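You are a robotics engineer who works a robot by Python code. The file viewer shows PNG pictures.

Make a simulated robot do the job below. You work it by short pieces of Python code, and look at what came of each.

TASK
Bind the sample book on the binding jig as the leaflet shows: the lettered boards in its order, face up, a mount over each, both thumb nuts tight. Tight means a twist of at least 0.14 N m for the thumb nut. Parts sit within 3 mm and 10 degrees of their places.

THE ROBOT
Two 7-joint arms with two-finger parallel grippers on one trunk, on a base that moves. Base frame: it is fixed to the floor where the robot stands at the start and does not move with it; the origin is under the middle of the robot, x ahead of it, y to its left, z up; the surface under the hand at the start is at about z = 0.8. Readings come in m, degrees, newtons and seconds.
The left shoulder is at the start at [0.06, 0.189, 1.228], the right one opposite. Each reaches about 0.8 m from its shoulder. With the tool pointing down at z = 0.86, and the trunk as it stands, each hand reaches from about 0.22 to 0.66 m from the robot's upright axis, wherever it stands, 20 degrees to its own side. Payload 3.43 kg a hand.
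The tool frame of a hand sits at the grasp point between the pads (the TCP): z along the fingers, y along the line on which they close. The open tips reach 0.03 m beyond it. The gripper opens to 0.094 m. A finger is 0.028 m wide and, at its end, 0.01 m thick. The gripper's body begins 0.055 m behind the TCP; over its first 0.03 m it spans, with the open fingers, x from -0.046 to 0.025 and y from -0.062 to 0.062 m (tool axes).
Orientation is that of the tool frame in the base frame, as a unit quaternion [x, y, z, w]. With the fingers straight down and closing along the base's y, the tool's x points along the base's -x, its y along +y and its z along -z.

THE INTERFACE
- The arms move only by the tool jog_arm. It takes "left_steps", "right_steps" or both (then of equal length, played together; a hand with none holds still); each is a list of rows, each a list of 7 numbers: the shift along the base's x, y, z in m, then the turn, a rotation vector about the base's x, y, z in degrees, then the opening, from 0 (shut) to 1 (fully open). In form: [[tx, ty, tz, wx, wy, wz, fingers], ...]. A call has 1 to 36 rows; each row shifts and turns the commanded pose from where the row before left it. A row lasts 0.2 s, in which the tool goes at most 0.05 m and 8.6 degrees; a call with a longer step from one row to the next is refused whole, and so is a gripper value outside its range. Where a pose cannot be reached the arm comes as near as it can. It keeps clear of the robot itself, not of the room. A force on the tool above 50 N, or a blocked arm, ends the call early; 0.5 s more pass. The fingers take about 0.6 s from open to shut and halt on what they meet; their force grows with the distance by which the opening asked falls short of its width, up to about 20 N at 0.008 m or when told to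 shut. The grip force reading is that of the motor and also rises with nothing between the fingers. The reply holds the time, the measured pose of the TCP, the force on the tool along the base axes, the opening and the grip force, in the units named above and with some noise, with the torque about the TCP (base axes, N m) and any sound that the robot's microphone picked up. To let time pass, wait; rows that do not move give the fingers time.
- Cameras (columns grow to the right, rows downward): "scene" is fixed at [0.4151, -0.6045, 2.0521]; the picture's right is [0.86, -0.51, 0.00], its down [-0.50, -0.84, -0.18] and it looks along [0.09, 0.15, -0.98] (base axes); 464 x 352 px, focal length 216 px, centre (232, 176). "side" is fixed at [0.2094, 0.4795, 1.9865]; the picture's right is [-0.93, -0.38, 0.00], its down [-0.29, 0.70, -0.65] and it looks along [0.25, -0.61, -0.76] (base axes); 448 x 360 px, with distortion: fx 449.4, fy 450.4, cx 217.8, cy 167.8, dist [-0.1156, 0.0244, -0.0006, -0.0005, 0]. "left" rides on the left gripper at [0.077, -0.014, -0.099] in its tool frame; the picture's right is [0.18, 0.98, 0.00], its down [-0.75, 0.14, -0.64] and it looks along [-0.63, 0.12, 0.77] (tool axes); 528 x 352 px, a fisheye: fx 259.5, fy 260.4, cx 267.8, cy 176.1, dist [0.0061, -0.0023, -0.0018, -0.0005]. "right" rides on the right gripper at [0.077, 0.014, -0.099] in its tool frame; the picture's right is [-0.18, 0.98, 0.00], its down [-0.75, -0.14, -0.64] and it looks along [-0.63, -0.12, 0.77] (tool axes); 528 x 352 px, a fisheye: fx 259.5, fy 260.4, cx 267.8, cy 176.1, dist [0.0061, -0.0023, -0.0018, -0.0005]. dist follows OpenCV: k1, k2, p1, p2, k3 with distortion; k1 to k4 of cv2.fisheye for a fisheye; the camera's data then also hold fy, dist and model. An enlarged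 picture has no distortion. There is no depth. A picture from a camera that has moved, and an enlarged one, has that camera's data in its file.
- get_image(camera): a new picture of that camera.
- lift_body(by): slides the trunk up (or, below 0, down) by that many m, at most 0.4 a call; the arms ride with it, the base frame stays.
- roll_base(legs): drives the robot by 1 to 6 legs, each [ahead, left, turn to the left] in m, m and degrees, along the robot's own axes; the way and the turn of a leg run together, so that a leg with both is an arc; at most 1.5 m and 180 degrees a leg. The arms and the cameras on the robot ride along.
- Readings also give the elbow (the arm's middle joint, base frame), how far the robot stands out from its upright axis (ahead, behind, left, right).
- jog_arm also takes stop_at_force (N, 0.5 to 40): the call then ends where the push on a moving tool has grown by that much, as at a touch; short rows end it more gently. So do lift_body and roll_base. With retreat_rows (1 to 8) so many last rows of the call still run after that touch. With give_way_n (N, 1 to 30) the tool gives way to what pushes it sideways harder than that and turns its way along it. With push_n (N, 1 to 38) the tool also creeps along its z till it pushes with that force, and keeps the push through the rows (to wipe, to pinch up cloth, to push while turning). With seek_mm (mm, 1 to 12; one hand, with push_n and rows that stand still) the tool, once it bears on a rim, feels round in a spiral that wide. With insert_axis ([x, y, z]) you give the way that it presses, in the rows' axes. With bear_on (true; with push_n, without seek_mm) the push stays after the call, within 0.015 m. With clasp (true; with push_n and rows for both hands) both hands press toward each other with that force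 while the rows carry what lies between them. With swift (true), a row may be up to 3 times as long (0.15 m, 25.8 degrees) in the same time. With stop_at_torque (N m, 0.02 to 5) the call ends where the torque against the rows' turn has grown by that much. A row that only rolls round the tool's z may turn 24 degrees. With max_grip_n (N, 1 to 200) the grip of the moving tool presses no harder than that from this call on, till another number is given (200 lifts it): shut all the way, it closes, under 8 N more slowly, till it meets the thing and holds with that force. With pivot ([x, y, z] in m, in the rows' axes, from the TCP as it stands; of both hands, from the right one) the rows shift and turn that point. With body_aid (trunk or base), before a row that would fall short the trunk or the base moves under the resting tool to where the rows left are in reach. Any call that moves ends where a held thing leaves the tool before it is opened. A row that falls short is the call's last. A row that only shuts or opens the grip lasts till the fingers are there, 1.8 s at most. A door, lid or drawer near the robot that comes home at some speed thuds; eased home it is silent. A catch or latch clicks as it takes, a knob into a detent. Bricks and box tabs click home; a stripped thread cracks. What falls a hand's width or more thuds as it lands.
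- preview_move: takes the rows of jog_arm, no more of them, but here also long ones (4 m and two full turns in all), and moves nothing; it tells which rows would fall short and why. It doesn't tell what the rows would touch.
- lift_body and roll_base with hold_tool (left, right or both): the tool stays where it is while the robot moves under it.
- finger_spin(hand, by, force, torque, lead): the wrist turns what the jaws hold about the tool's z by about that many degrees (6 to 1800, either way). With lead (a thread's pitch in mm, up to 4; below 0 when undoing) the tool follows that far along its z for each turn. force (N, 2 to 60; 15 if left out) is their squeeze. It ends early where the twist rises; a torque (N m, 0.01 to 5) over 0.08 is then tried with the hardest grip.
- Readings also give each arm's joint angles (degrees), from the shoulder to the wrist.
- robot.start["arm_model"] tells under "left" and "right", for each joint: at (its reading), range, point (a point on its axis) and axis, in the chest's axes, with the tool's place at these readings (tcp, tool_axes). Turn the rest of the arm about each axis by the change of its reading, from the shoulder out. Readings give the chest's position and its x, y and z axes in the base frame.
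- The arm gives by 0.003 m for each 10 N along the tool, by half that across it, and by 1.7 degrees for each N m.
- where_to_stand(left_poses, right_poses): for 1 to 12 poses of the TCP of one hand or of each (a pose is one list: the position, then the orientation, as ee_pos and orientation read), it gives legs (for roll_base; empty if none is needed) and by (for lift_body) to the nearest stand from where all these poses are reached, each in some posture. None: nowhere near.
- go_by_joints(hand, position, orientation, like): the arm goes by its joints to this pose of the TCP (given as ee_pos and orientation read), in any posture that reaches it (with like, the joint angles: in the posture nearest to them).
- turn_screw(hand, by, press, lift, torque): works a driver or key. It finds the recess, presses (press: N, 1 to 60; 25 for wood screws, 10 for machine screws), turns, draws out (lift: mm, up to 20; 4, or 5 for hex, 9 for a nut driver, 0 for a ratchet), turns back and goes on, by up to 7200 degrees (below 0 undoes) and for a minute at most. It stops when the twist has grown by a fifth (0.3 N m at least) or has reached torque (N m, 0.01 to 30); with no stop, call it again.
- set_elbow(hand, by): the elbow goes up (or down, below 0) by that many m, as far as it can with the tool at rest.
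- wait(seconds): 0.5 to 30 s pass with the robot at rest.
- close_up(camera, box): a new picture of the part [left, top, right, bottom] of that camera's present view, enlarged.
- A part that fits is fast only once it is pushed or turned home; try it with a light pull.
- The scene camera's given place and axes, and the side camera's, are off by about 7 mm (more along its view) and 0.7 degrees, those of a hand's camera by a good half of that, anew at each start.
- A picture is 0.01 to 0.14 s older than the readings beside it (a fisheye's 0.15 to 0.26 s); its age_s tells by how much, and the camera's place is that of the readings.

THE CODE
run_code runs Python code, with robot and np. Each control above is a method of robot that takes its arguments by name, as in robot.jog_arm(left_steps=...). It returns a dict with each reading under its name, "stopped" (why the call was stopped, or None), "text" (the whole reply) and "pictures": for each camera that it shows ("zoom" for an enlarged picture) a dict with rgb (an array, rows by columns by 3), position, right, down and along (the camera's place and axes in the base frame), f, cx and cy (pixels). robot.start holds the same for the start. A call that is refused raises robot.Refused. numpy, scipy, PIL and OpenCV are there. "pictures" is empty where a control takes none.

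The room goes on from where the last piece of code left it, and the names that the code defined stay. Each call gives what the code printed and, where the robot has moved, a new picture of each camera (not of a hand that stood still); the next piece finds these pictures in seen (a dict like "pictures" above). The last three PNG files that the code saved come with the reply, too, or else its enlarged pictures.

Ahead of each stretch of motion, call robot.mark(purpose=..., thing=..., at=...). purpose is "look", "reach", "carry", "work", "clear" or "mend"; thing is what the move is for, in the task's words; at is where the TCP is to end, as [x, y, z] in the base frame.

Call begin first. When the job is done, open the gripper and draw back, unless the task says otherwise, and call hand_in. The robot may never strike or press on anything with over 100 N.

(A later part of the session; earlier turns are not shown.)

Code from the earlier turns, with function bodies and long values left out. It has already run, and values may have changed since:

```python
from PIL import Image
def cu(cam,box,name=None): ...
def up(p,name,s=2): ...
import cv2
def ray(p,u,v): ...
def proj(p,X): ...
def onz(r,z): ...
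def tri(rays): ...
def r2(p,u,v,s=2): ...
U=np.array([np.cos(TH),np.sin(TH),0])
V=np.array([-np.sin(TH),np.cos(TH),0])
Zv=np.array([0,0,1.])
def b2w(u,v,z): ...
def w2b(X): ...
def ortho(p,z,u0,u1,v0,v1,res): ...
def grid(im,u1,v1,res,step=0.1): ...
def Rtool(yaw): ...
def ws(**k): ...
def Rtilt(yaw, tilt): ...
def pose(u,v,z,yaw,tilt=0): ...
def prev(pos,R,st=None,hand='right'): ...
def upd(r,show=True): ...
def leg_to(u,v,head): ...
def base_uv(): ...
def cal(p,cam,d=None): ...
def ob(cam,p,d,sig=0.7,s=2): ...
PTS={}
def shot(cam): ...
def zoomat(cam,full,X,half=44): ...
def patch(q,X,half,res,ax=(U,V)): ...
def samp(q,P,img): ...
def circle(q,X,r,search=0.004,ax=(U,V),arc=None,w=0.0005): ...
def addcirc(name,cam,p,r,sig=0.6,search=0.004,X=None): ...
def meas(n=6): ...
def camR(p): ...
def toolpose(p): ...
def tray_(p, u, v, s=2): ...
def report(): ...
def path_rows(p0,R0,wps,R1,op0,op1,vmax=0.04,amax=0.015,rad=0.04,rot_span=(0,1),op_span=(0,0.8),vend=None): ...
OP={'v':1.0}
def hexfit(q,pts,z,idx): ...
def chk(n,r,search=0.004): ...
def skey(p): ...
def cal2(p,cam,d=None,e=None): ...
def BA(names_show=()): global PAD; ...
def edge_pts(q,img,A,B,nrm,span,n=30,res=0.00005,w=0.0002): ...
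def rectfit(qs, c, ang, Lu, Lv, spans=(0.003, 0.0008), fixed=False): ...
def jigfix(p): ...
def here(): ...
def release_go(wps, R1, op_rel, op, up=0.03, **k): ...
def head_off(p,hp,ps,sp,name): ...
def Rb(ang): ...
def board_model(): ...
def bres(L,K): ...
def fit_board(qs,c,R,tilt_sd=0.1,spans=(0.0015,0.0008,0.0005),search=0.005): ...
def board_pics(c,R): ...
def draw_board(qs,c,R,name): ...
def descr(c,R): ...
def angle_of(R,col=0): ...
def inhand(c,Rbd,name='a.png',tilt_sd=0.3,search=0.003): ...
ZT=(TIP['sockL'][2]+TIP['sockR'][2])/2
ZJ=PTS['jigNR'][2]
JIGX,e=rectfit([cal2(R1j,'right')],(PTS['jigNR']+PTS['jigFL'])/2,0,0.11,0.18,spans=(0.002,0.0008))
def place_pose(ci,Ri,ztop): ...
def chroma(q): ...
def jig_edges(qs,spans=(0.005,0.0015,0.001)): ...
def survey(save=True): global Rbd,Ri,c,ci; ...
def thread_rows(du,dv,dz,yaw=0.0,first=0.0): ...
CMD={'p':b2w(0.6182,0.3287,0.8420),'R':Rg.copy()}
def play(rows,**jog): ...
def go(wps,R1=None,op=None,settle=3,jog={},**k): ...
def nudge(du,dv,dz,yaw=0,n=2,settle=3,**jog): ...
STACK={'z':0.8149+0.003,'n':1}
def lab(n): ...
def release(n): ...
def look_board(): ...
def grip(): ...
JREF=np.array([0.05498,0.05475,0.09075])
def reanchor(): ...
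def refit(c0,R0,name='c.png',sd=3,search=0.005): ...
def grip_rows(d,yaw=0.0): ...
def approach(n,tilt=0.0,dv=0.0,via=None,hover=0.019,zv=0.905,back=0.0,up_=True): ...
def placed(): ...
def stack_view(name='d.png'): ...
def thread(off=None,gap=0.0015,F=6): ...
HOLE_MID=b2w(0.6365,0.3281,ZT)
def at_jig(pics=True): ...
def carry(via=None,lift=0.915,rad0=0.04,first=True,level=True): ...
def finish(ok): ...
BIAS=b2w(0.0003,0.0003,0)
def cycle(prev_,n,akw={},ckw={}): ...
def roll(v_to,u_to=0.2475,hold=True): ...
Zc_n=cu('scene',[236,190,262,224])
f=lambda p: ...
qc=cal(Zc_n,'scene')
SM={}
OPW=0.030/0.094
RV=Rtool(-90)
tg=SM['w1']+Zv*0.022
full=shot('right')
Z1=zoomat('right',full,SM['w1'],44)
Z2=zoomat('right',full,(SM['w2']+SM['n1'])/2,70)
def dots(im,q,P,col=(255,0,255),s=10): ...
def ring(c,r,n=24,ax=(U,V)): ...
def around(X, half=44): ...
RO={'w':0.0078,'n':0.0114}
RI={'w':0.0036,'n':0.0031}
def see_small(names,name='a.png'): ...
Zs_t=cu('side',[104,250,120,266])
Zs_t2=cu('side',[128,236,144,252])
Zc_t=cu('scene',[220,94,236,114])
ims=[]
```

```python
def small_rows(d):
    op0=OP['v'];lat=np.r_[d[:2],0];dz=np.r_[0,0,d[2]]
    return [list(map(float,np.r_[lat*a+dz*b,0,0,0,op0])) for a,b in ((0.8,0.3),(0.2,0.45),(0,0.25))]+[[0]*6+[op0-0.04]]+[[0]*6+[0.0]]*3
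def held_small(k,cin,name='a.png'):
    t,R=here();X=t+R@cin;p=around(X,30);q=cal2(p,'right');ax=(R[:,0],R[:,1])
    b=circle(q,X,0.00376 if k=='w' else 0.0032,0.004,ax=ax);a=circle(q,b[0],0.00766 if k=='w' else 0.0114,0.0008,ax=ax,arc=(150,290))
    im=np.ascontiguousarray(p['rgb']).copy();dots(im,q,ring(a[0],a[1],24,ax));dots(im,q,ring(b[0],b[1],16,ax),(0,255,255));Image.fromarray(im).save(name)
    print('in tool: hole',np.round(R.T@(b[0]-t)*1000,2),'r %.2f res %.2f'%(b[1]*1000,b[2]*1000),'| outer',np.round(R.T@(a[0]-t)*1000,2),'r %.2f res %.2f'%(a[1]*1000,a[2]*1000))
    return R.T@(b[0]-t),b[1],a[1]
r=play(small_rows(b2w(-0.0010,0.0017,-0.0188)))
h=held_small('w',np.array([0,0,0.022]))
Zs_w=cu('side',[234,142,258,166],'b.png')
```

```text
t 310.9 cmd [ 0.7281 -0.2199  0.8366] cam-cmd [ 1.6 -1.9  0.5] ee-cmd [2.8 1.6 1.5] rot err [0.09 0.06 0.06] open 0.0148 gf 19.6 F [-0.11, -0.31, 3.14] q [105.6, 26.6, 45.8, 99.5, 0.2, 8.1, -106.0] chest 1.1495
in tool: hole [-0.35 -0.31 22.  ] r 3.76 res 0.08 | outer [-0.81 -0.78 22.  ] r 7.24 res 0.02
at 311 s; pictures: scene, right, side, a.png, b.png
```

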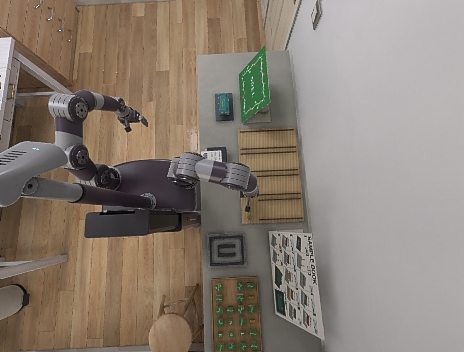

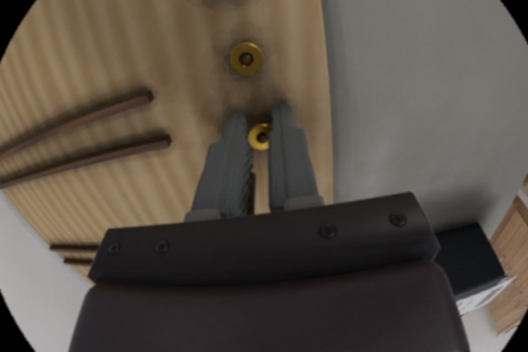

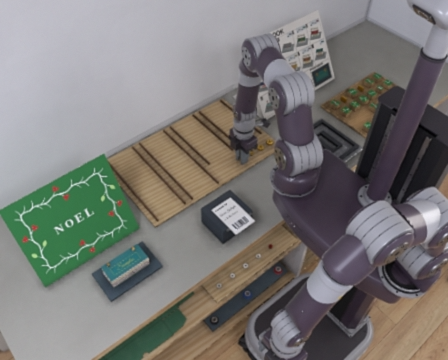

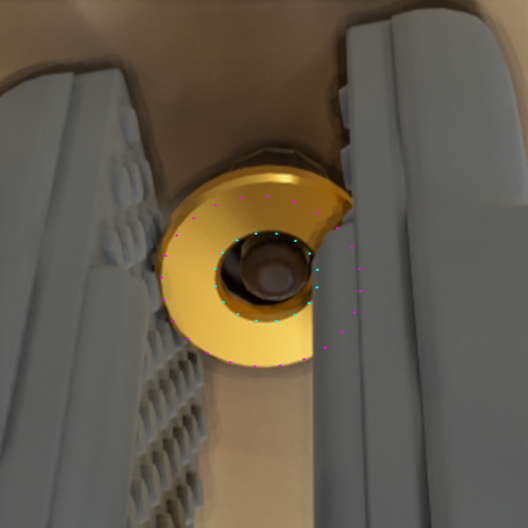

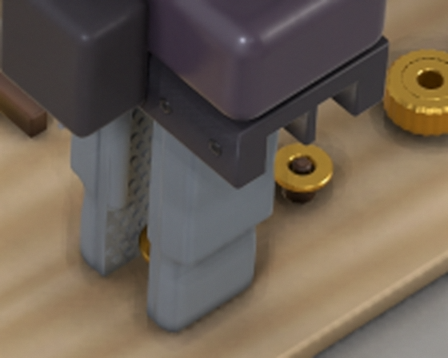

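```python
o=see_small(['w2','n1'],'b.png')
t,R=here();ax=(R[:,0],R[:,1])
X=t+R@[0,0,0.022];p=around(X,24);q=cal2(p,'right')
b=circle(q,X,0.00376,0.002,ax=ax,arc=(150,390),w=0.0003);a=circle(q,b[0],0.00766,0.0008,ax=ax,arc=(150,290))
im=np.ascontiguousarray(p['rgb']).copy();dots(im,q,ring(b[0],0.00766,36,ax));dots(im,q,ring(b[0],b[1],24,ax),(0,255,255));Image.fromarray(im).resize((900,900),Image.BICUBIC).save('a.png')
print('in tool: hole',np.round(R.T@(b[0]-t)*1000,2),'r %.2f res %.2f'%(b[1]*1000,b[2]*1000),'| outer',np.round(R.T@(a[0]-t)*1000,2),'r %.2f res %.2f'%(a[1]*1000,a[2]*1000))
print('w1 apparent',w2b(onz(q,*proj(q,b[0])[0],0.8164)-SM['w1'])*1000 if False else w2b(q['position']+(b[0]-q['position'])*(0.8164-q['position'][2])/(b[0][2]-q['position'][2])-SM['w1'])*1000, 'tcp z',t[2])
```

```text
w2 outer [ 0.06 -1.08  0.  ] r 7.98 res 0.01 | hole [-0.02 -1.37  0.  ] r 3.37 res 0.06
n1 outer [ 0.13 -0.51  0.  ] r 11.33 res 0.09 | hole [ 0.39 -0.85  0.  ] r 3.27 res 0.03
in tool: hole [-0.36 -0.23 22.  ] r 3.81 res 0.08 | outer [-0.8  -0.77 22.  ] r 7.25 res 0.02
w1 apparent [ 0.6575 -0.5927  0.    ] tcp z 0.8371067948042765
at 311 s; pictures: b.png, a.png
```

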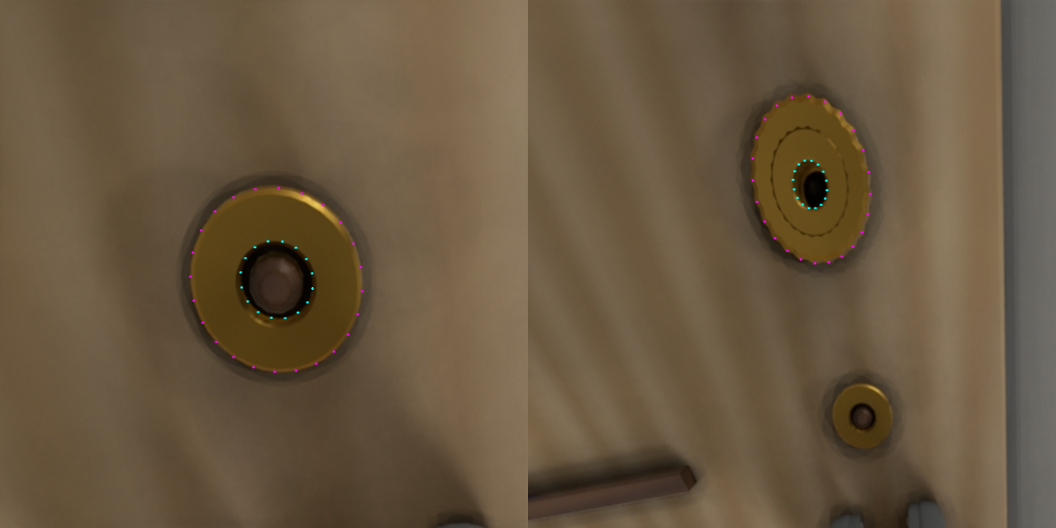

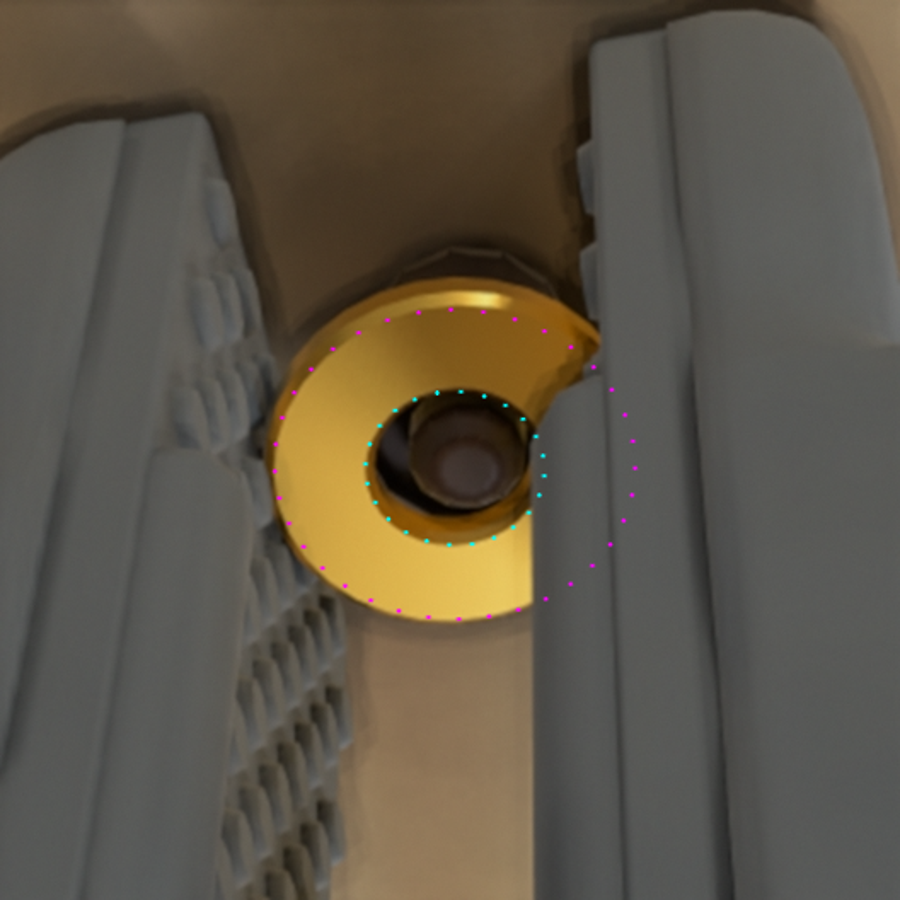

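```python
print('BIAS',w2b(BIAS)*1000)
POST={'R':b2w(0.6365,0.2862,ZT),'L':b2w(0.6364,0.3701,ZT)}
CIN=np.array([0.0007,0,0.0203])
def to_post(s,cin,what,thick,hover=0.003,down=0.010):
    tgt=POST[s]+Zv*(thick+hover)-RV@cin-BIAS
    robot.mark(purpose='carry',thing=what,at=list(map(float,tgt-Zv*down)))
    return go([np.r_[CMD['p'][:2],0.922],b2w(0.68,0.10,0.925),np.r_[tgt[:2],0.925],tgt],RV,rad=[0.05,0.08,0.02],vmax=0.04,amax=0.010)
r=to_post('L',CIN,'first washer',0.003)
t,R=here();Zw=around(t+R@CIN-Zv*0.006,30);Zr=around(POST['R'],36)
Image.fromarray(np.hstack([Zw['rgb'],cv2.resize(Zr['rgb'],(int(Zr['rgb'].shape[1]*528/Zr['rgb'].shape[0]),528))])).save('a.png')
Zs_b=cu('side',[96,240,128,272]);Zc_b=cu('scene',[212,88,240,116]);f=lambda p:cv2.resize(p['rgb'],(int(p['rgb'].shape[1]*600/p['rgb'].shape[0]),600),interpolation=cv2.INTER_CUBIC)
Image.fromarray(np.hstack([f(Zs_b),f(Zc_b)])).save('b.png')
```

```text
BIAS [0.3 0.3 0. ]
t 316.4 cmd [0.6361 0.3705 0.8946] cam-cmd [ 1.6 -1.1 -0.7] ee-cmd [ 0.7  0.6 -0.2] rot err [0.06 0.1  0.03] open 0.0148 gf 19.8 F [0.07, -0.19, 0.15] q [21.6, 64.4, 9.2, 52.8, 0.1, 53.4, -21.8] chest 1.1542
at 316 s; pictures: scene, right, side, a.png, b.png
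```

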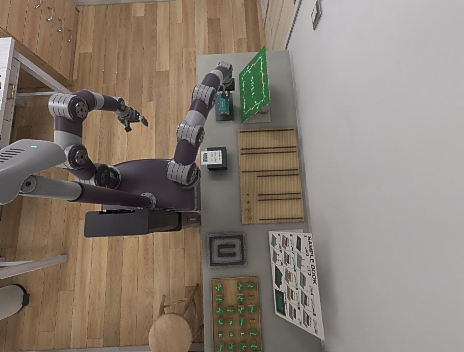

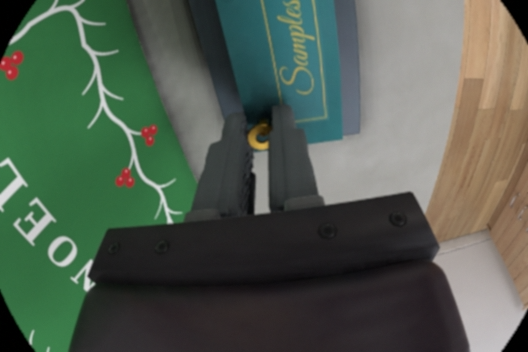

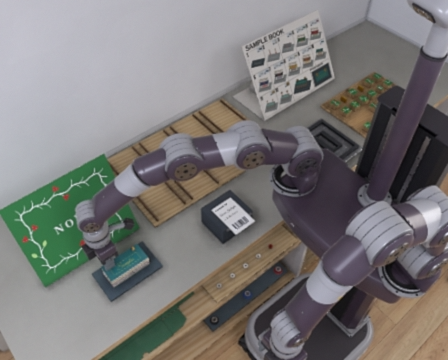

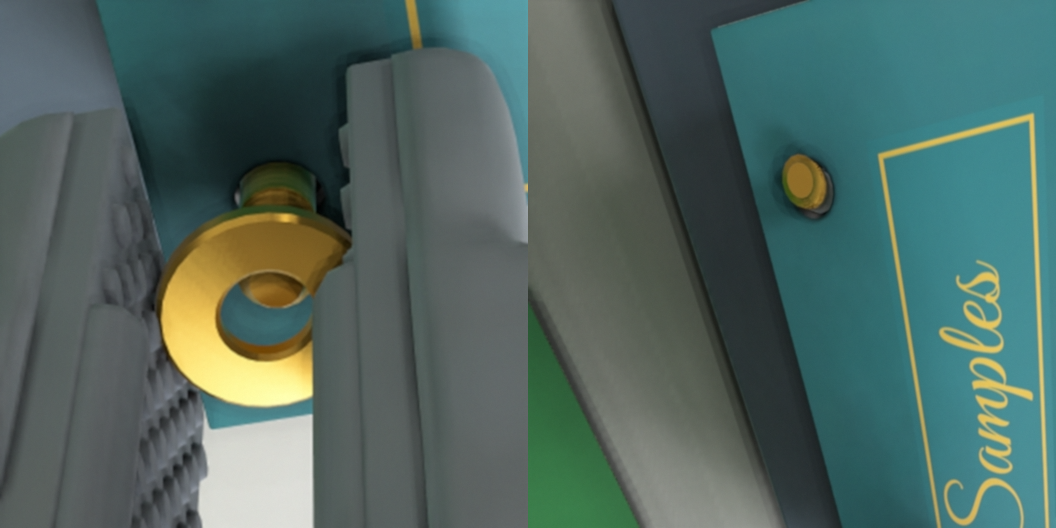

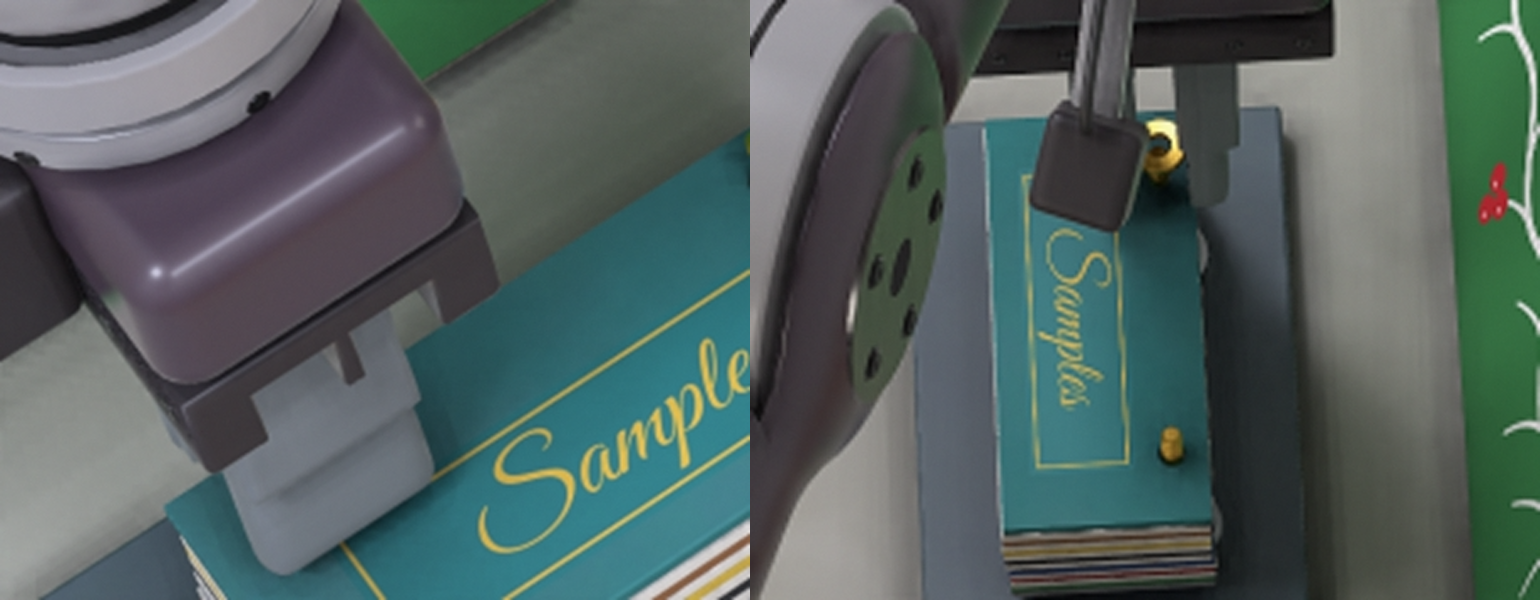

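```python
qr=cal2(Zr,'right');qw=cal2(Zw,'right');t,R=here()
cR=circle(qr,POST['R'],0.002,0.003,w=0.0003);print('R tip',np.round(w2b(cR[0]-POST['R'])*1000,2),cR[1:])
eR=cR[0]-POST['R']
cL=circle(qw,POST['L']+eR,0.002,0.001,w=0.0003,arc=(20,160));print('L tip',np.round(w2b(cL[0]-POST['L'])*1000,2),cL[1:])
ax=(R[:,0],R[:,1]);b=circle(qw,t+R@CIN,0.00376,0.002,ax=ax,arc=(150,390),w=0.0003);print('washer in tool',R.T@(b[0]-t)*1000,b[1])
print('washer - post',w2b(b[0]-POST['L']-eR)*1000)
im=np.ascontiguousarray(Zw['rgb']).copy();dots(im,qw,ring(POST['L']+eR,0.002,16),(0,255,255));dots(im,qw,ring(b[0],b[1],24));dots(im,qw,ring(POST['L']+eR-Zv*0.0114,0.003,16),(255,255,255))
im2=np.ascontiguousarray(Zr['rgb']).copy();dots(im2,qr,ring(cR[0],cR[1],12),(0,255,255))
Image.fromarray(np.hstack([cv2.resize(im,(800,800),interpolation=cv2.INTER_CUBIC),cv2.resize(im2,(int(im2.shape[1]*800/im2.shape[0]),800),interpolation=cv2.INTER_CUBIC)])).save('a.png')
```

```text
R tip [ 0.66 -2.03  0.  ] (np.float64(0.0023647292610940174), np.float64(8.793037773299566e-05))
L tip [ 0.88 -0.98  0.  ] (np.float64(0.002287392481705561), np.float64(4.516084360111417e-05))
washer in tool [ 0.5655 -0.0825 20.3   ] 0.003677716331850309
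washer - post [0.6746 0.8223 5.2974]
at 316 s; pictures: a.png
```

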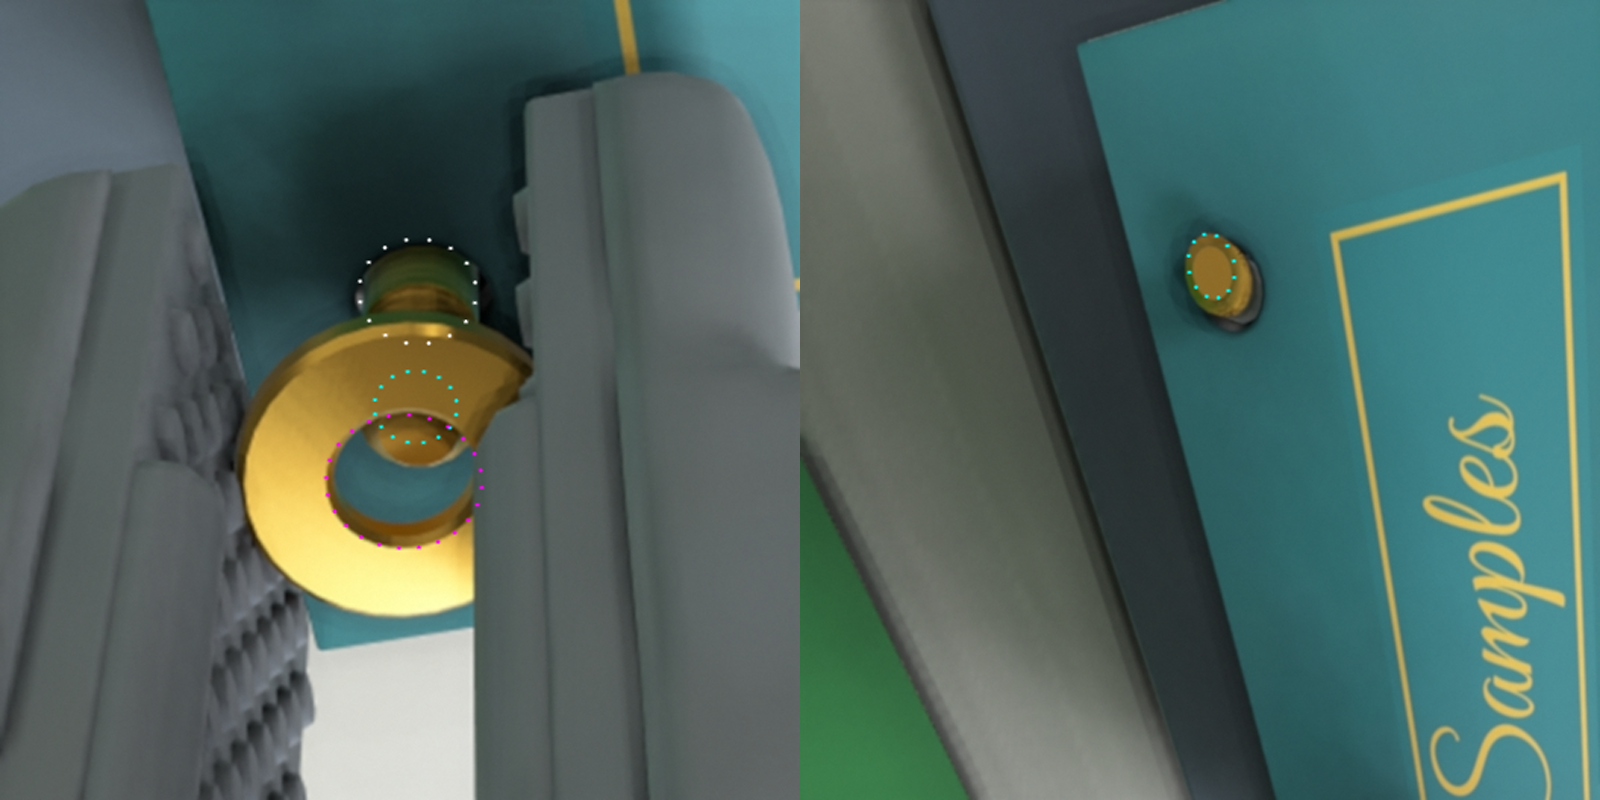

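```python
def lower(du,dv,dz,F=4,n=3):
    op=OP['v'];rows=[list(map(float,b2w(du,dv,dz*0.12)/1000))+[0,0,0,op]]+[[0,0,float(dz*0.88/n/1000),0,0,0,op]]*n+[[0]*6+[op]]*3
    return play(rows,stop_at_force=F)
r=lower(-0.5,-0.4,-6.3)
t,R=here();Zw=around(t+R@CIN-Zv*0.003,26);Image.fromarray(Zw['rgb']).save('a.png');print(t[2]-0.03)
```

```text
t 318.0 cmd [0.6356 0.3701 0.8883] cam-cmd [ 0.7 -0.3 -1.3] ee-cmd [ 1.2 -1.5 -1.1] rot err [0.08 0.04 0.04] open 0.0148 gf 20.4 F [-0.27, 0.31, 0.01] q [21.6, 65.0, 9.5, 52.6, 0.1, 52.8, -21.8] chest 1.1542
0.8570036274445486
at 318 s; pictures: scene, right, side, a.png
```

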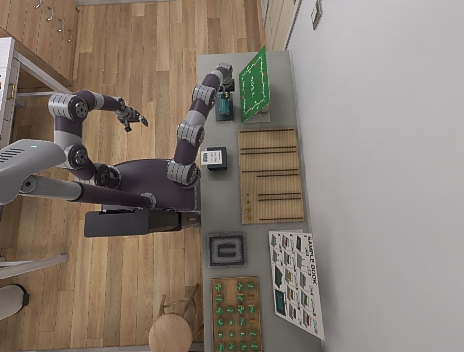

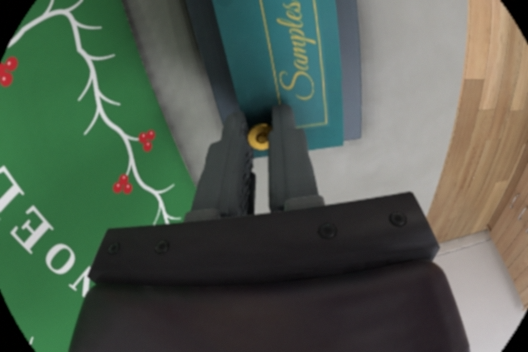

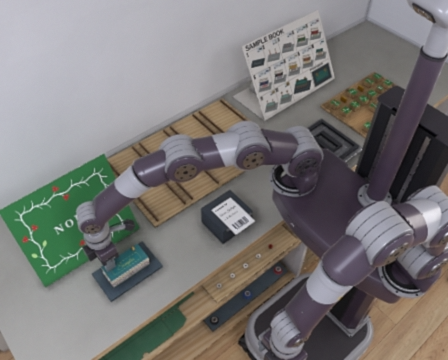

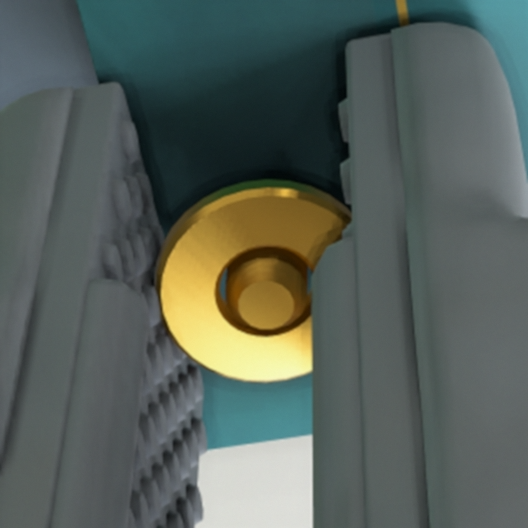

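```python
qw=cal2(Zw,'right');Zr=around(POST['R'],30);qr=cal2(Zr,'right')
cR=circle(qr,POST['R'],0.0019,0.003,w=0.0002);cL=circle(qw,POST['L']+cR[0]-POST['R'],0.0019,0.0015,w=0.0002)
print('R',w2b(cR[0]-POST['R'])*1000,cR[1:],'L',w2b(cL[0]-POST['L'])*1000,cL[1:],'L in tool',R.T@(cL[0]-t)*1000,'R in tool',R.T@(cR[0]-t)*1000)
robot.mark(purpose='clear',thing='first washer',at=list(map(float,CMD['p'])))
play([[0]*6+[OPW]])
tg=SM['w2']+Zv*0.0215
robot.mark(purpose='reach',thing='second washer',at=list(map(float,tg)))
r=go([np.r_[CMD['p'][:2],0.925],b2w(0.69,0.10,0.925),np.r_[tg[:2],0.905],tg+Zv*0.017],RV,op=OPW,rad=[0.02,0.08,0.04])
o=see_small(['w2','n1','n2'])
Zs_k=cu('side',[104,236,144,272]);Zc_k=cu('scene',[216,92,240,116]);Image.fromarray(np.hstack([f(Zs_k),f(Zc_k)])).save('b.png')
```

```text
R [-0.1708 -0.0481  0.    ] (np.float64(0.002345597391541067), np.float64(7.918900597295557e-05)) L [ 0.0401 -0.3519  0.    ] (np.float64(0.0022984927083028847), np.float64(8.467204038249145e-05)) L in tool [ 0.1155 -0.1085 18.7393] R in tool [83.7116  0.0543 18.6175]
t 318.6 cmd [0.6356 0.3701 0.8883] cam-cmd [ 0.5 -0.1 -1.5] ee-cmd [ 0.9 -1.3 -1.4] rot err [0.03 0.09 0.04] open 0.0301 gf 0.0 F [-0.01, 0.04, 0.02] q [21.5, 65.1, 9.4, 52.5, 0.1, 53.0, -21.8] chest 1.1542
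t 324.0 cmd [ 0.7286 -0.2658  0.8549] cam-cmd [ 1.9 -4.1 -1.1] ee-cmd [ 1.  -2.2 -0.8] rot err [-0.    0.15  0.03] open 0.0301 gf 0.1 F [-0.13, -0.16, -0.2] q [113.9, 29.4, 38.6, 101.2, -0.1, 10.8, -114.0] chest 1.154
w2 outer [0.45 1.18 0.  ] r 7.63 res 0.00 | hole [0.44 1.17 0.  ] r 3.75 res 0.01
n1 outer [0.53 0.29 0.  ] r 11.54 res 0.10 | hole [0.66 0.66 0.  ] r 3.34 res 0.02
n2 outer [0.63 0.76 0.  ] r 11.45 res 0.08 | hole [0.78 0.65 0.  ] r 3.25 res 0.04
at 324 s; pictures: scene, right, side, a.png, b.png
```

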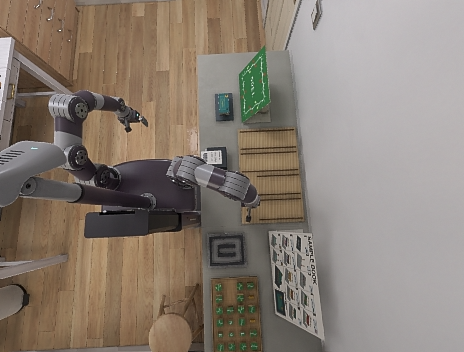

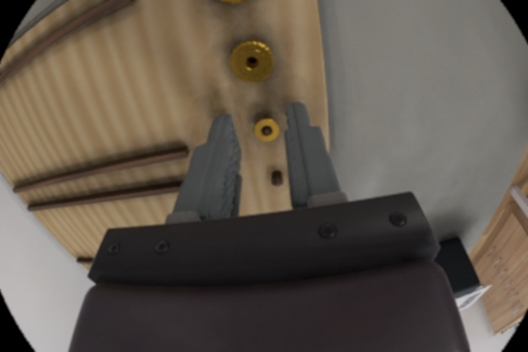

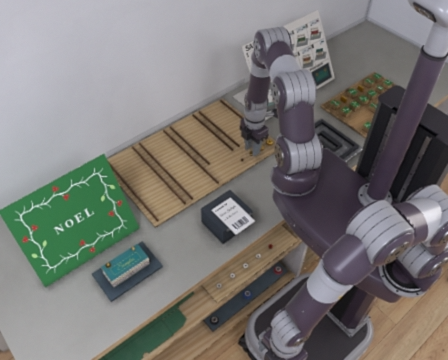

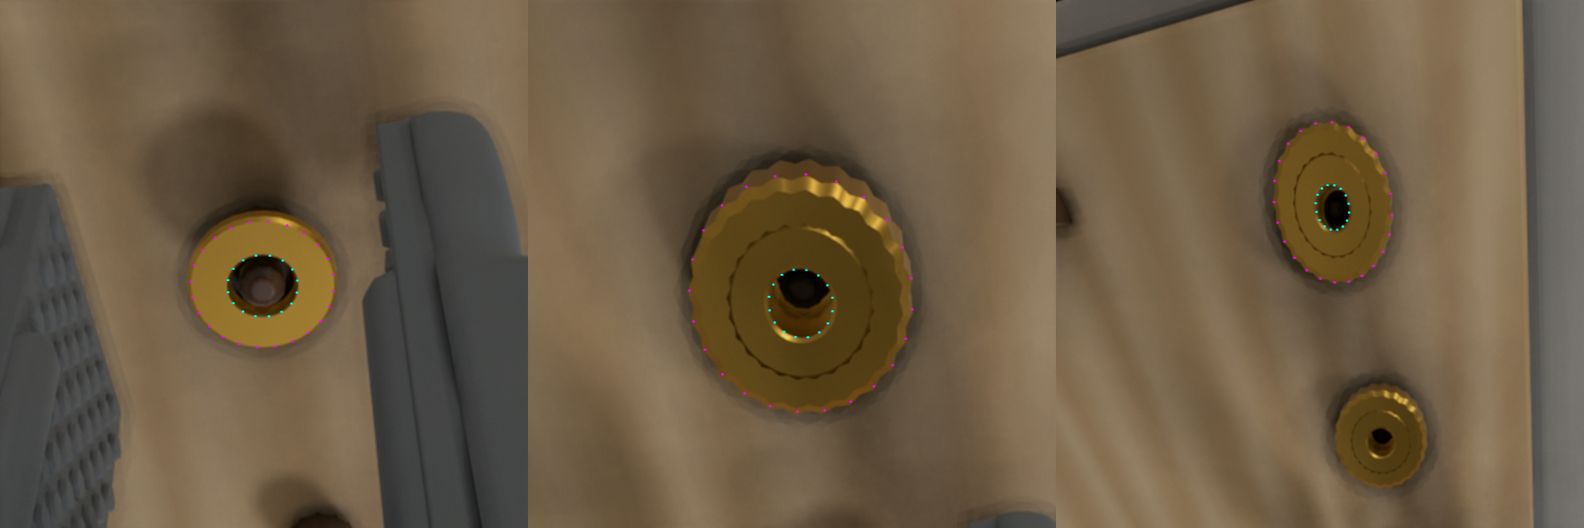

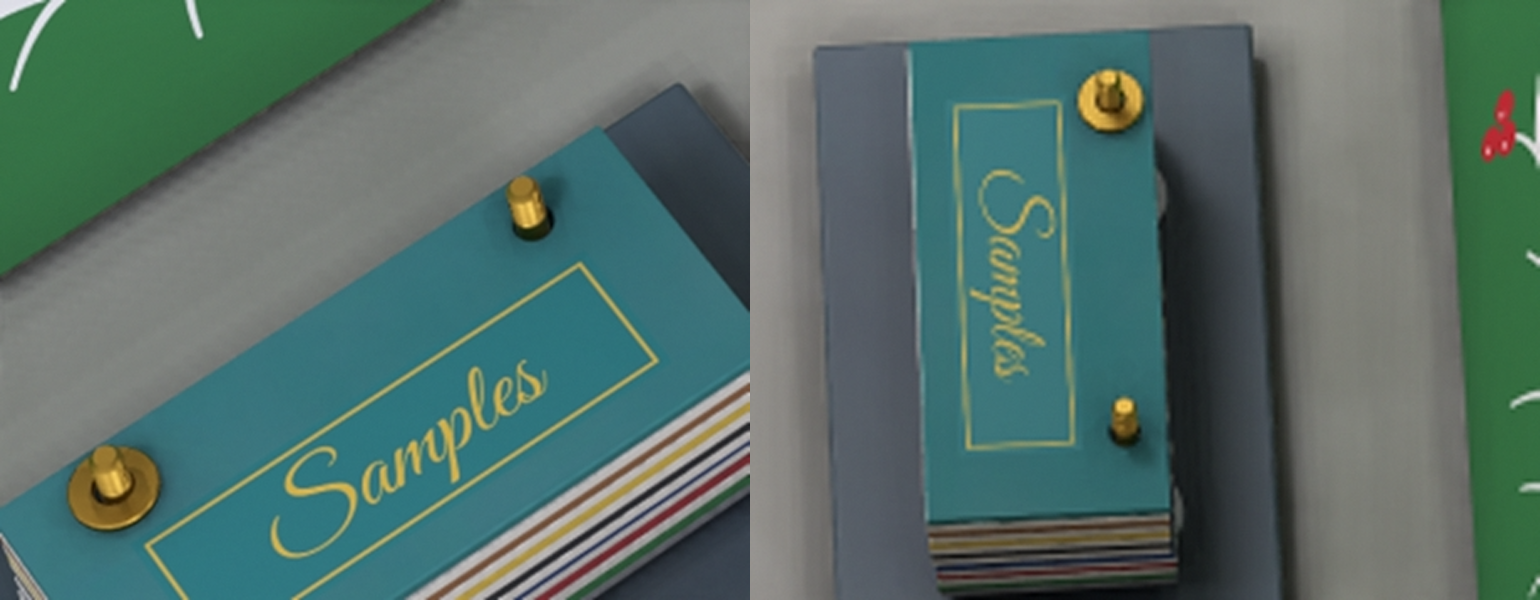

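```python
r=play(small_rows(b2w(-0.0013,0.0042,-0.0155)))
def washer_in_hand(z=0.0215):
    t,R=here();ax=(R[:,0],R[:,1]);X=t+R@[0,0,z];p=around(X,24);q=cal2(p,'right')
    b=circle(q,X,0.00376,0.003,ax=ax,arc=(150,390),w=0.0003)
    im=np.ascontiguousarray(p['rgb']).copy();dots(im,q,ring(b[0],0.00766,36,ax));dots(im,q,ring(b[0],b[1],24,ax),(0,255,255));Image.fromarray(im).save('a.png')
    c=R.T@(b[0]-t);o_=R.T@(q['position']-t)
    print('in tool',np.round(c*1000,2),'r %.2f res %.2f'%(b[1]*1000,b[2]*1000),'if y=0:',np.round((o_+(c-o_)*o_[1]/(o_[1]-c[1]))*1000,2),'tcp above tray place %.1f'%((t[2]-0.8164)*1000))
    return c,o_
c,o_=washer_in_hand();o=see_small(['n1','n2'],'b.png')
```

```text
t 326.3 cmd [ 0.7273 -0.2616  0.8394] cam-cmd [ 1.  -0.5  0.7] ee-cmd [ 0.8 -0.7  1.7] rot err [0.06 0.22 0.1 ] open 0.0148 gf 19.2 F [0.37, -0.1, 0.26] q [113.0, 31.2, 39.8, 100.4, -0.5, 8.8, -112.7] chest 1.154
in tool [ 3.19  0.37 21.5 ] r 3.59 res 0.18 if y=0: [ 1.55  0.   24.32] tcp above tray place 23.7
n1 outer [0.6  0.74 0.  ] r 11.52 res 0.11 | hole [0.78 1.   0.  ] r 3.33 res 0.02
n2 outer [0.6  1.25 0.  ] r 11.52 res 0.08 | hole [0.88 0.95 0.  ] r 3.30 res 0.02
at 326 s; pictures: scene, right, side, a.png, b.png
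```

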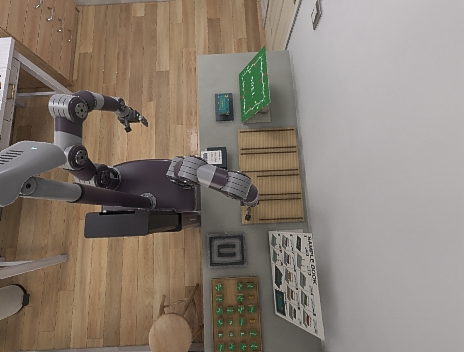

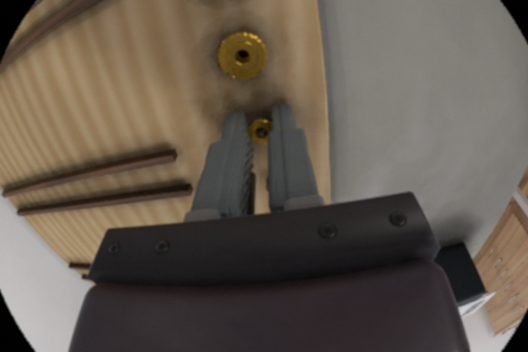

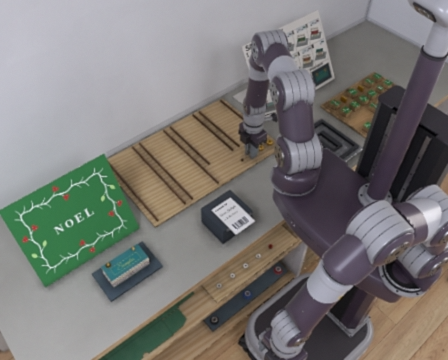

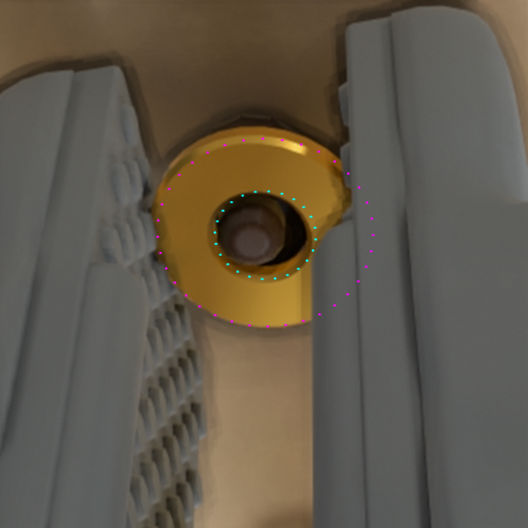

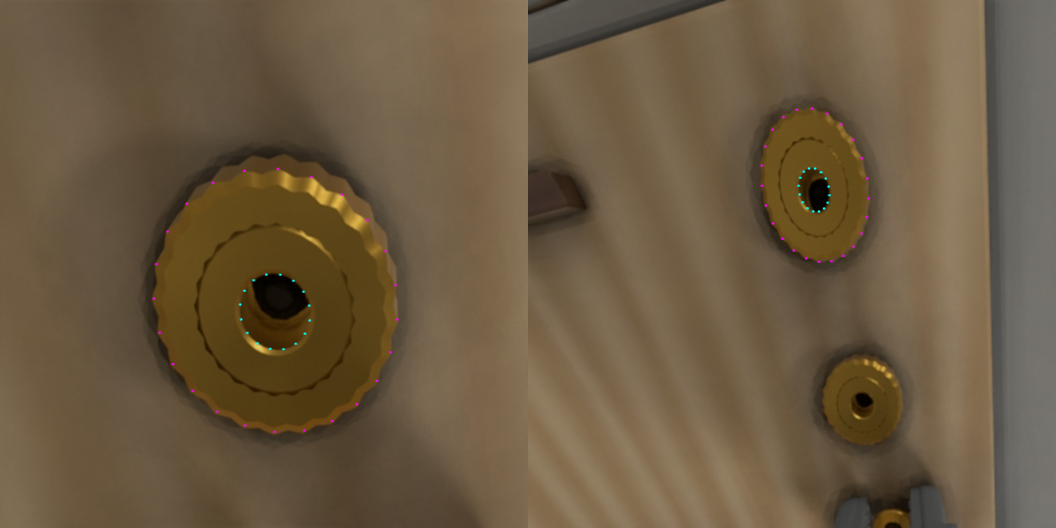

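```python
CIN=np.array([0.0023,0,0.023])
r=to_post('R',CIN,'second washer',0.0025)
def jig_e():
    full=shot('right');u,v=proj(cal(full,'right'),b2w(JIGX[0],JIGX[1]-0.075,ZJ))[0]
    p=cu('right',[int(u-110),max(0,int(v-20)),int(u+110),max(0,int(v-20))+40]);q=cal2(p,'right');y,g=jig_edges([q]);o=q['position']
    s=(JREF[0]+JREF[1])/(y[0]+y[1]);a=Rb(JIGX[2]);C=b2w(*JIGX[:2],ZJ)
    Pa=C+a[:,0]*(y[0]-y[1])/2-a[:,1]*y[2];Pt=C+a[:,0]*(JREF[0]-JREF[1])/2-a[:,1]*JREF[2]
    e=Pt-(o+(Pa-o)*s);print('jig e',np.round(w2b(e)*1000,2),g,'yaw %.2f'%np.degrees(y[3]));return e,p
e,pj=jig_e();t,R=here();c,o_=washer_in_hand(0.023)
Zw=around(t+R@CIN-Zv*0.006,28);qw=cal2(Zw,'right')
print('washer - post',w2b(t+R@c+e-POST['R'])*1000)
im=np.ascontiguousarray(Zw['rgb']).copy();dots(im,qw,ring(POST['R']-e,0.002,16),(0,255,255));dots(im,qw,ring(POST['R']-e-Zv*0.001,0.003,16),(255,0,0));dots(im,qw,ring(POST['R']-e-Zv*0.0114,0.003,16),(255,255,255))
Image.fromarray(np.hstack([cv2.resize(im,(800,800),interpolation=cv2.INTER_CUBIC),cv2.resize(pj['rgb'],(int(pj['rgb'].shape[1]*800/pj['rgb'].shape[0]),800))[:,:900]])).save('b.png')
```

```text
t 331.2 cmd [0.6362 0.2882 0.8968] cam-cmd [-0.2 -0.1 -0.3] ee-cmd [-0.3  1.7  0.9] rot err [ 0.23 -0.02  0.04] open 0.0148 gf 19.7 F [0.09, 0.15, -0.24] q [25.1, 45.5, 21.6, 74.7, 0.1, 37.8, -25.3] chest 1.1527
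jig e [-0.27  0.09  0.62] [22, 24, 24] yaw 0.17
in tool [ 2.05 -0.07 23.  ] r 3.65 res 0.09 if y=0: [ 2.37  0.   22.45] tcp above tray place 80.0
washer - post [-0.7054  0.0217  5.7728]
at 331 s; pictures: scene, right, side, a.png, b.png
```

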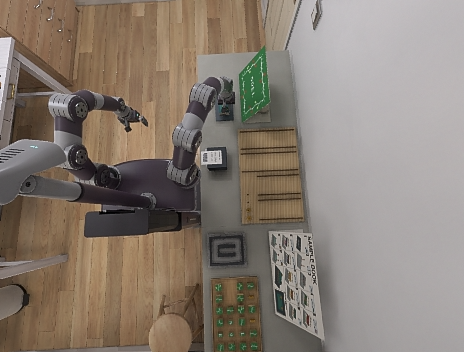

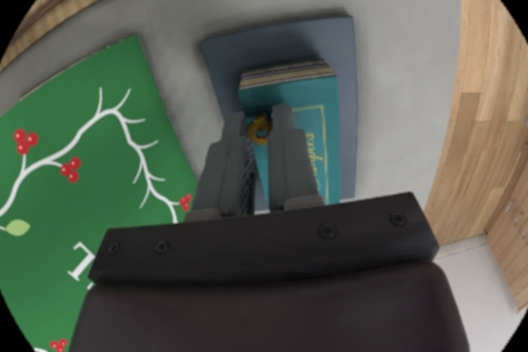

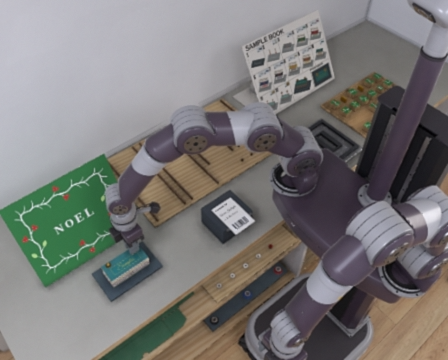

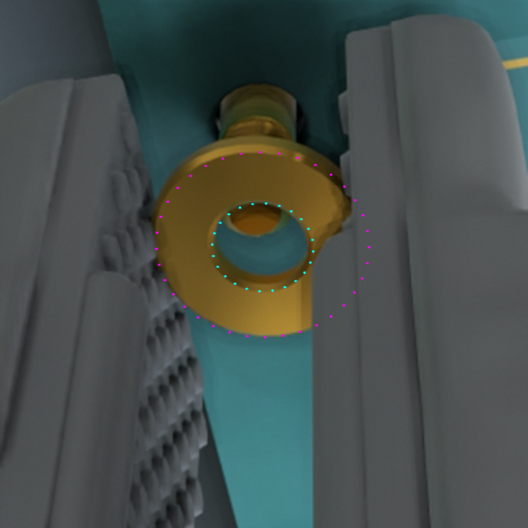

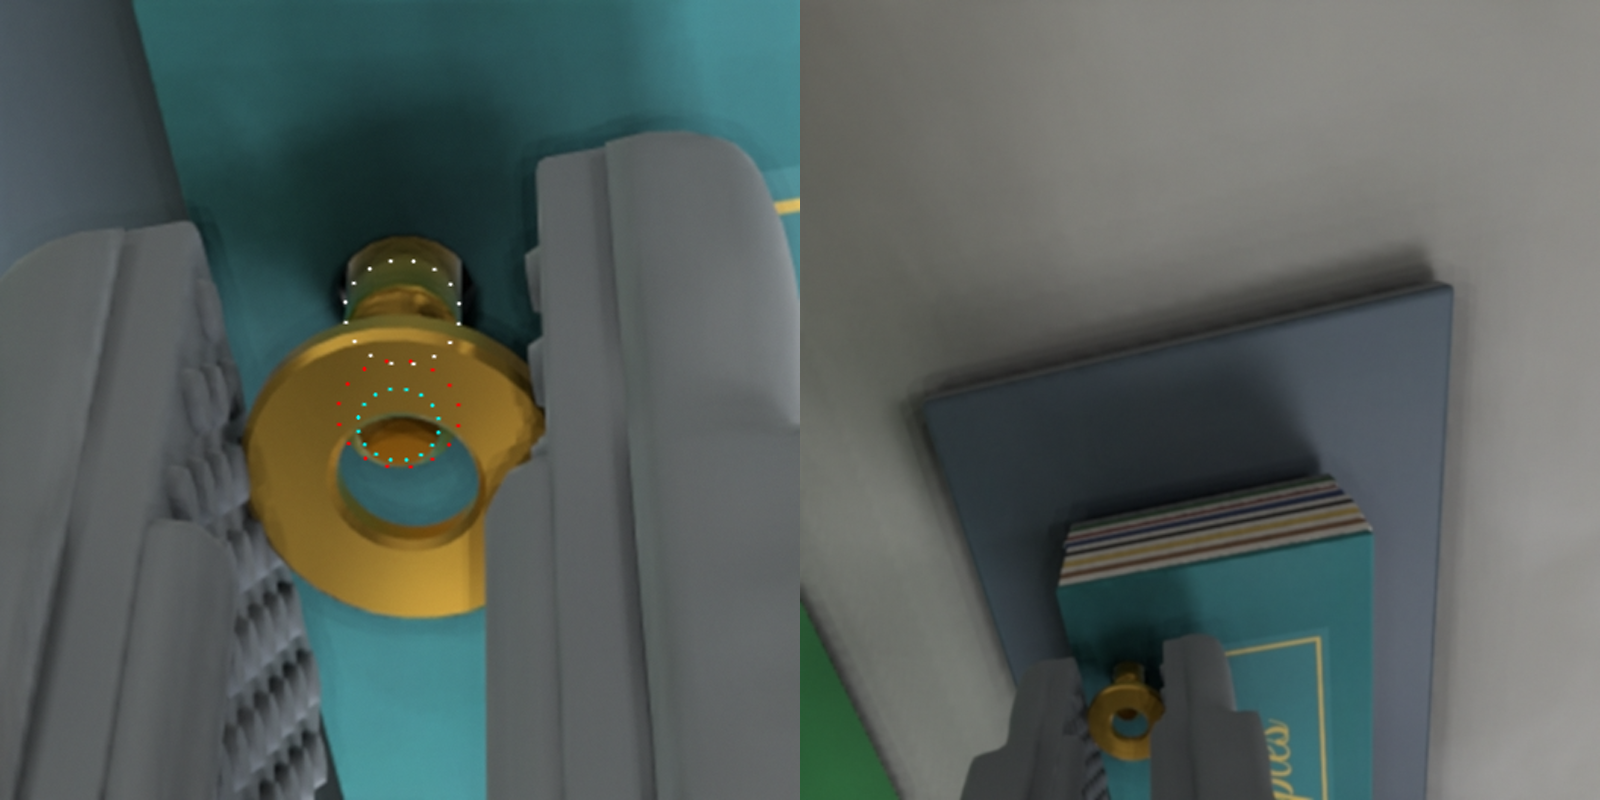

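```python
r=lower(0.6,0.0,-9.0)
t,R=here();Zw=around(t+R@CIN-Zv*0.001,26);Image.fromarray(Zw['rgb']).save('a.png');print(t[2]-0.03)
e,pj=jig_e();qw=cal2(Zw,'right');cR=circle(qw,POST['R']-e,0.0021,0.0015,w=0.0002);print('R tip by jig',w2b(cR[0]+e-POST['R'])*1000,cR[1:])
```

```text
t 333.1 cmd [0.6368 0.2882 0.8878] cam-cmd [ 0.6 -1.1 -0.9] ee-cmd [ 2.  -0.7 -0.3] rot err [ 0.33 -0.05  0.05] open 0.0148 gf 20.0 F [0.22, 0.46, -0.03] q [25.3, 46.6, 22.0, 74.2, 0.1, 36.9, -25.5] chest 1.1527
0.8568625618458368
jig e [-0.74 -0.04  0.65] [22, 24, 24] yaw 0.20
R tip by jig [ 0.3148 -0.9348  0.    ] (np.float64(0.0020225206277650976), np.float64(1.9806091697759344e-05))
at 333 s; pictures: scene, right, side, a.png
```

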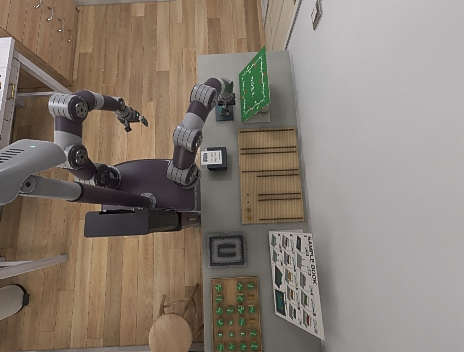

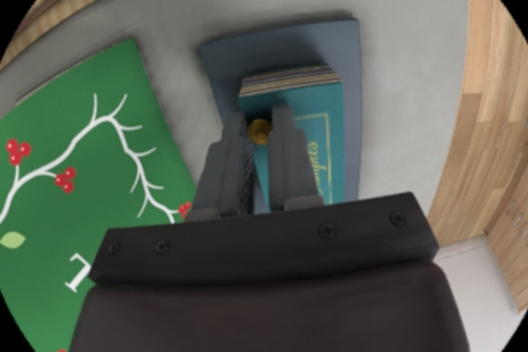

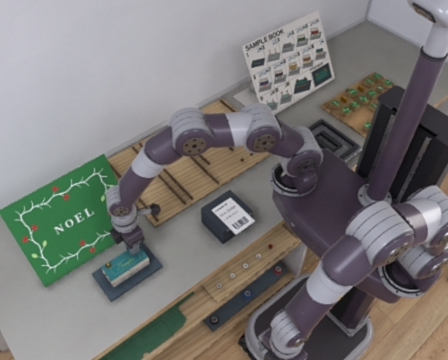

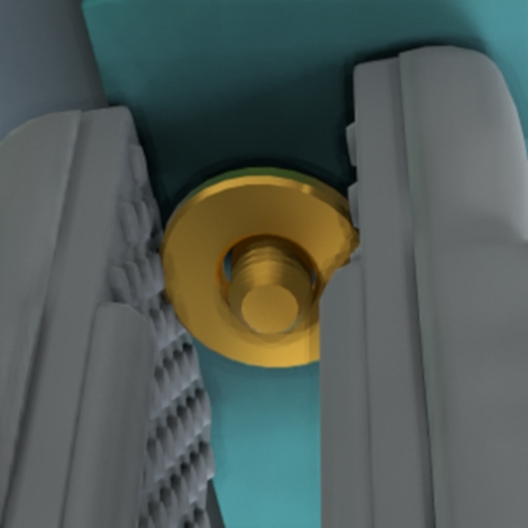

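```python
Zth=around(POST['R']-e-Zv*0.002,10);Image.fromarray(Zth['rgb']).save('c.png');qth=cal2(Zth,'right');Cth=cR[0].copy()
OPN=0.038/0.094
robot.mark(purpose='clear',thing='second washer',at=list(map(float,CMD['p'])))
play([[0]*6+[OPW]])
tg=SM['n1']+Zv*0.020
robot.mark(purpose='reach',thing='first thumb nut',at=list(map(float,tg)))
r=go([np.r_[CMD['p'][:2],0.925],b2w(0.69,0.10,0.925),np.r_[tg[:2],0.905],tg+Zv*0.016],RV,op=OPN,rad=[0.02,0.08,0.04],op_span=(0.25,0.7))
o=see_small(['n1','n2'])
Zs_k=cu('side',[104,236,144,272]);Zc_k=cu('scene',[216,92,240,116]);Zs_n=cu('side',[254,134,278,158]);Image.fromarray(np.hstack([f(Zs_k),f(Zc_k)[:,200:600],f(Zs_n)])).save('b.png')
```

```text
t 333.7 cmd [0.6368 0.2882 0.8878] cam-cmd [ 0.3 -2.   1.1] ee-cmd [ 0.9 -0.7 -0.2] rot err [0.22 0.09 0.05] open 0.0299 gf 0.0 F [0.12, 0.3, 0.04] q [25.3, 46.4, 22.1, 74.4, 0.1, 36.9, -25.6] chest 1.1527
t 338.9 cmd [ 0.7279 -0.3098  0.856 ] cam-cmd [-2.3 -2.  -1.6] ee-cmd [-0.6 -1.8 -1. ] rot err [ 0.17 -0.09 -0.07] open 0.0389 gf 0.1 F [0.09, -0.28, -0.09] q [120.8, 30.6, 38.1, 97.6, 0.5, 13.6, -121.5] chest 1.1528
n1 outer [-1.06  0.79  0.  ] r 10.41 res 0.09 | hole [-1.18  0.67  0.  ] r 3.55 res 0.10
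n2 outer [-1.16  0.73  0.  ] r 11.40 res 0.08 | hole [-0.99  1.03  0.  ] r 3.30 res 0.01
at 339 s; pictures: scene, right, side, c.png, a.png, b.png
```

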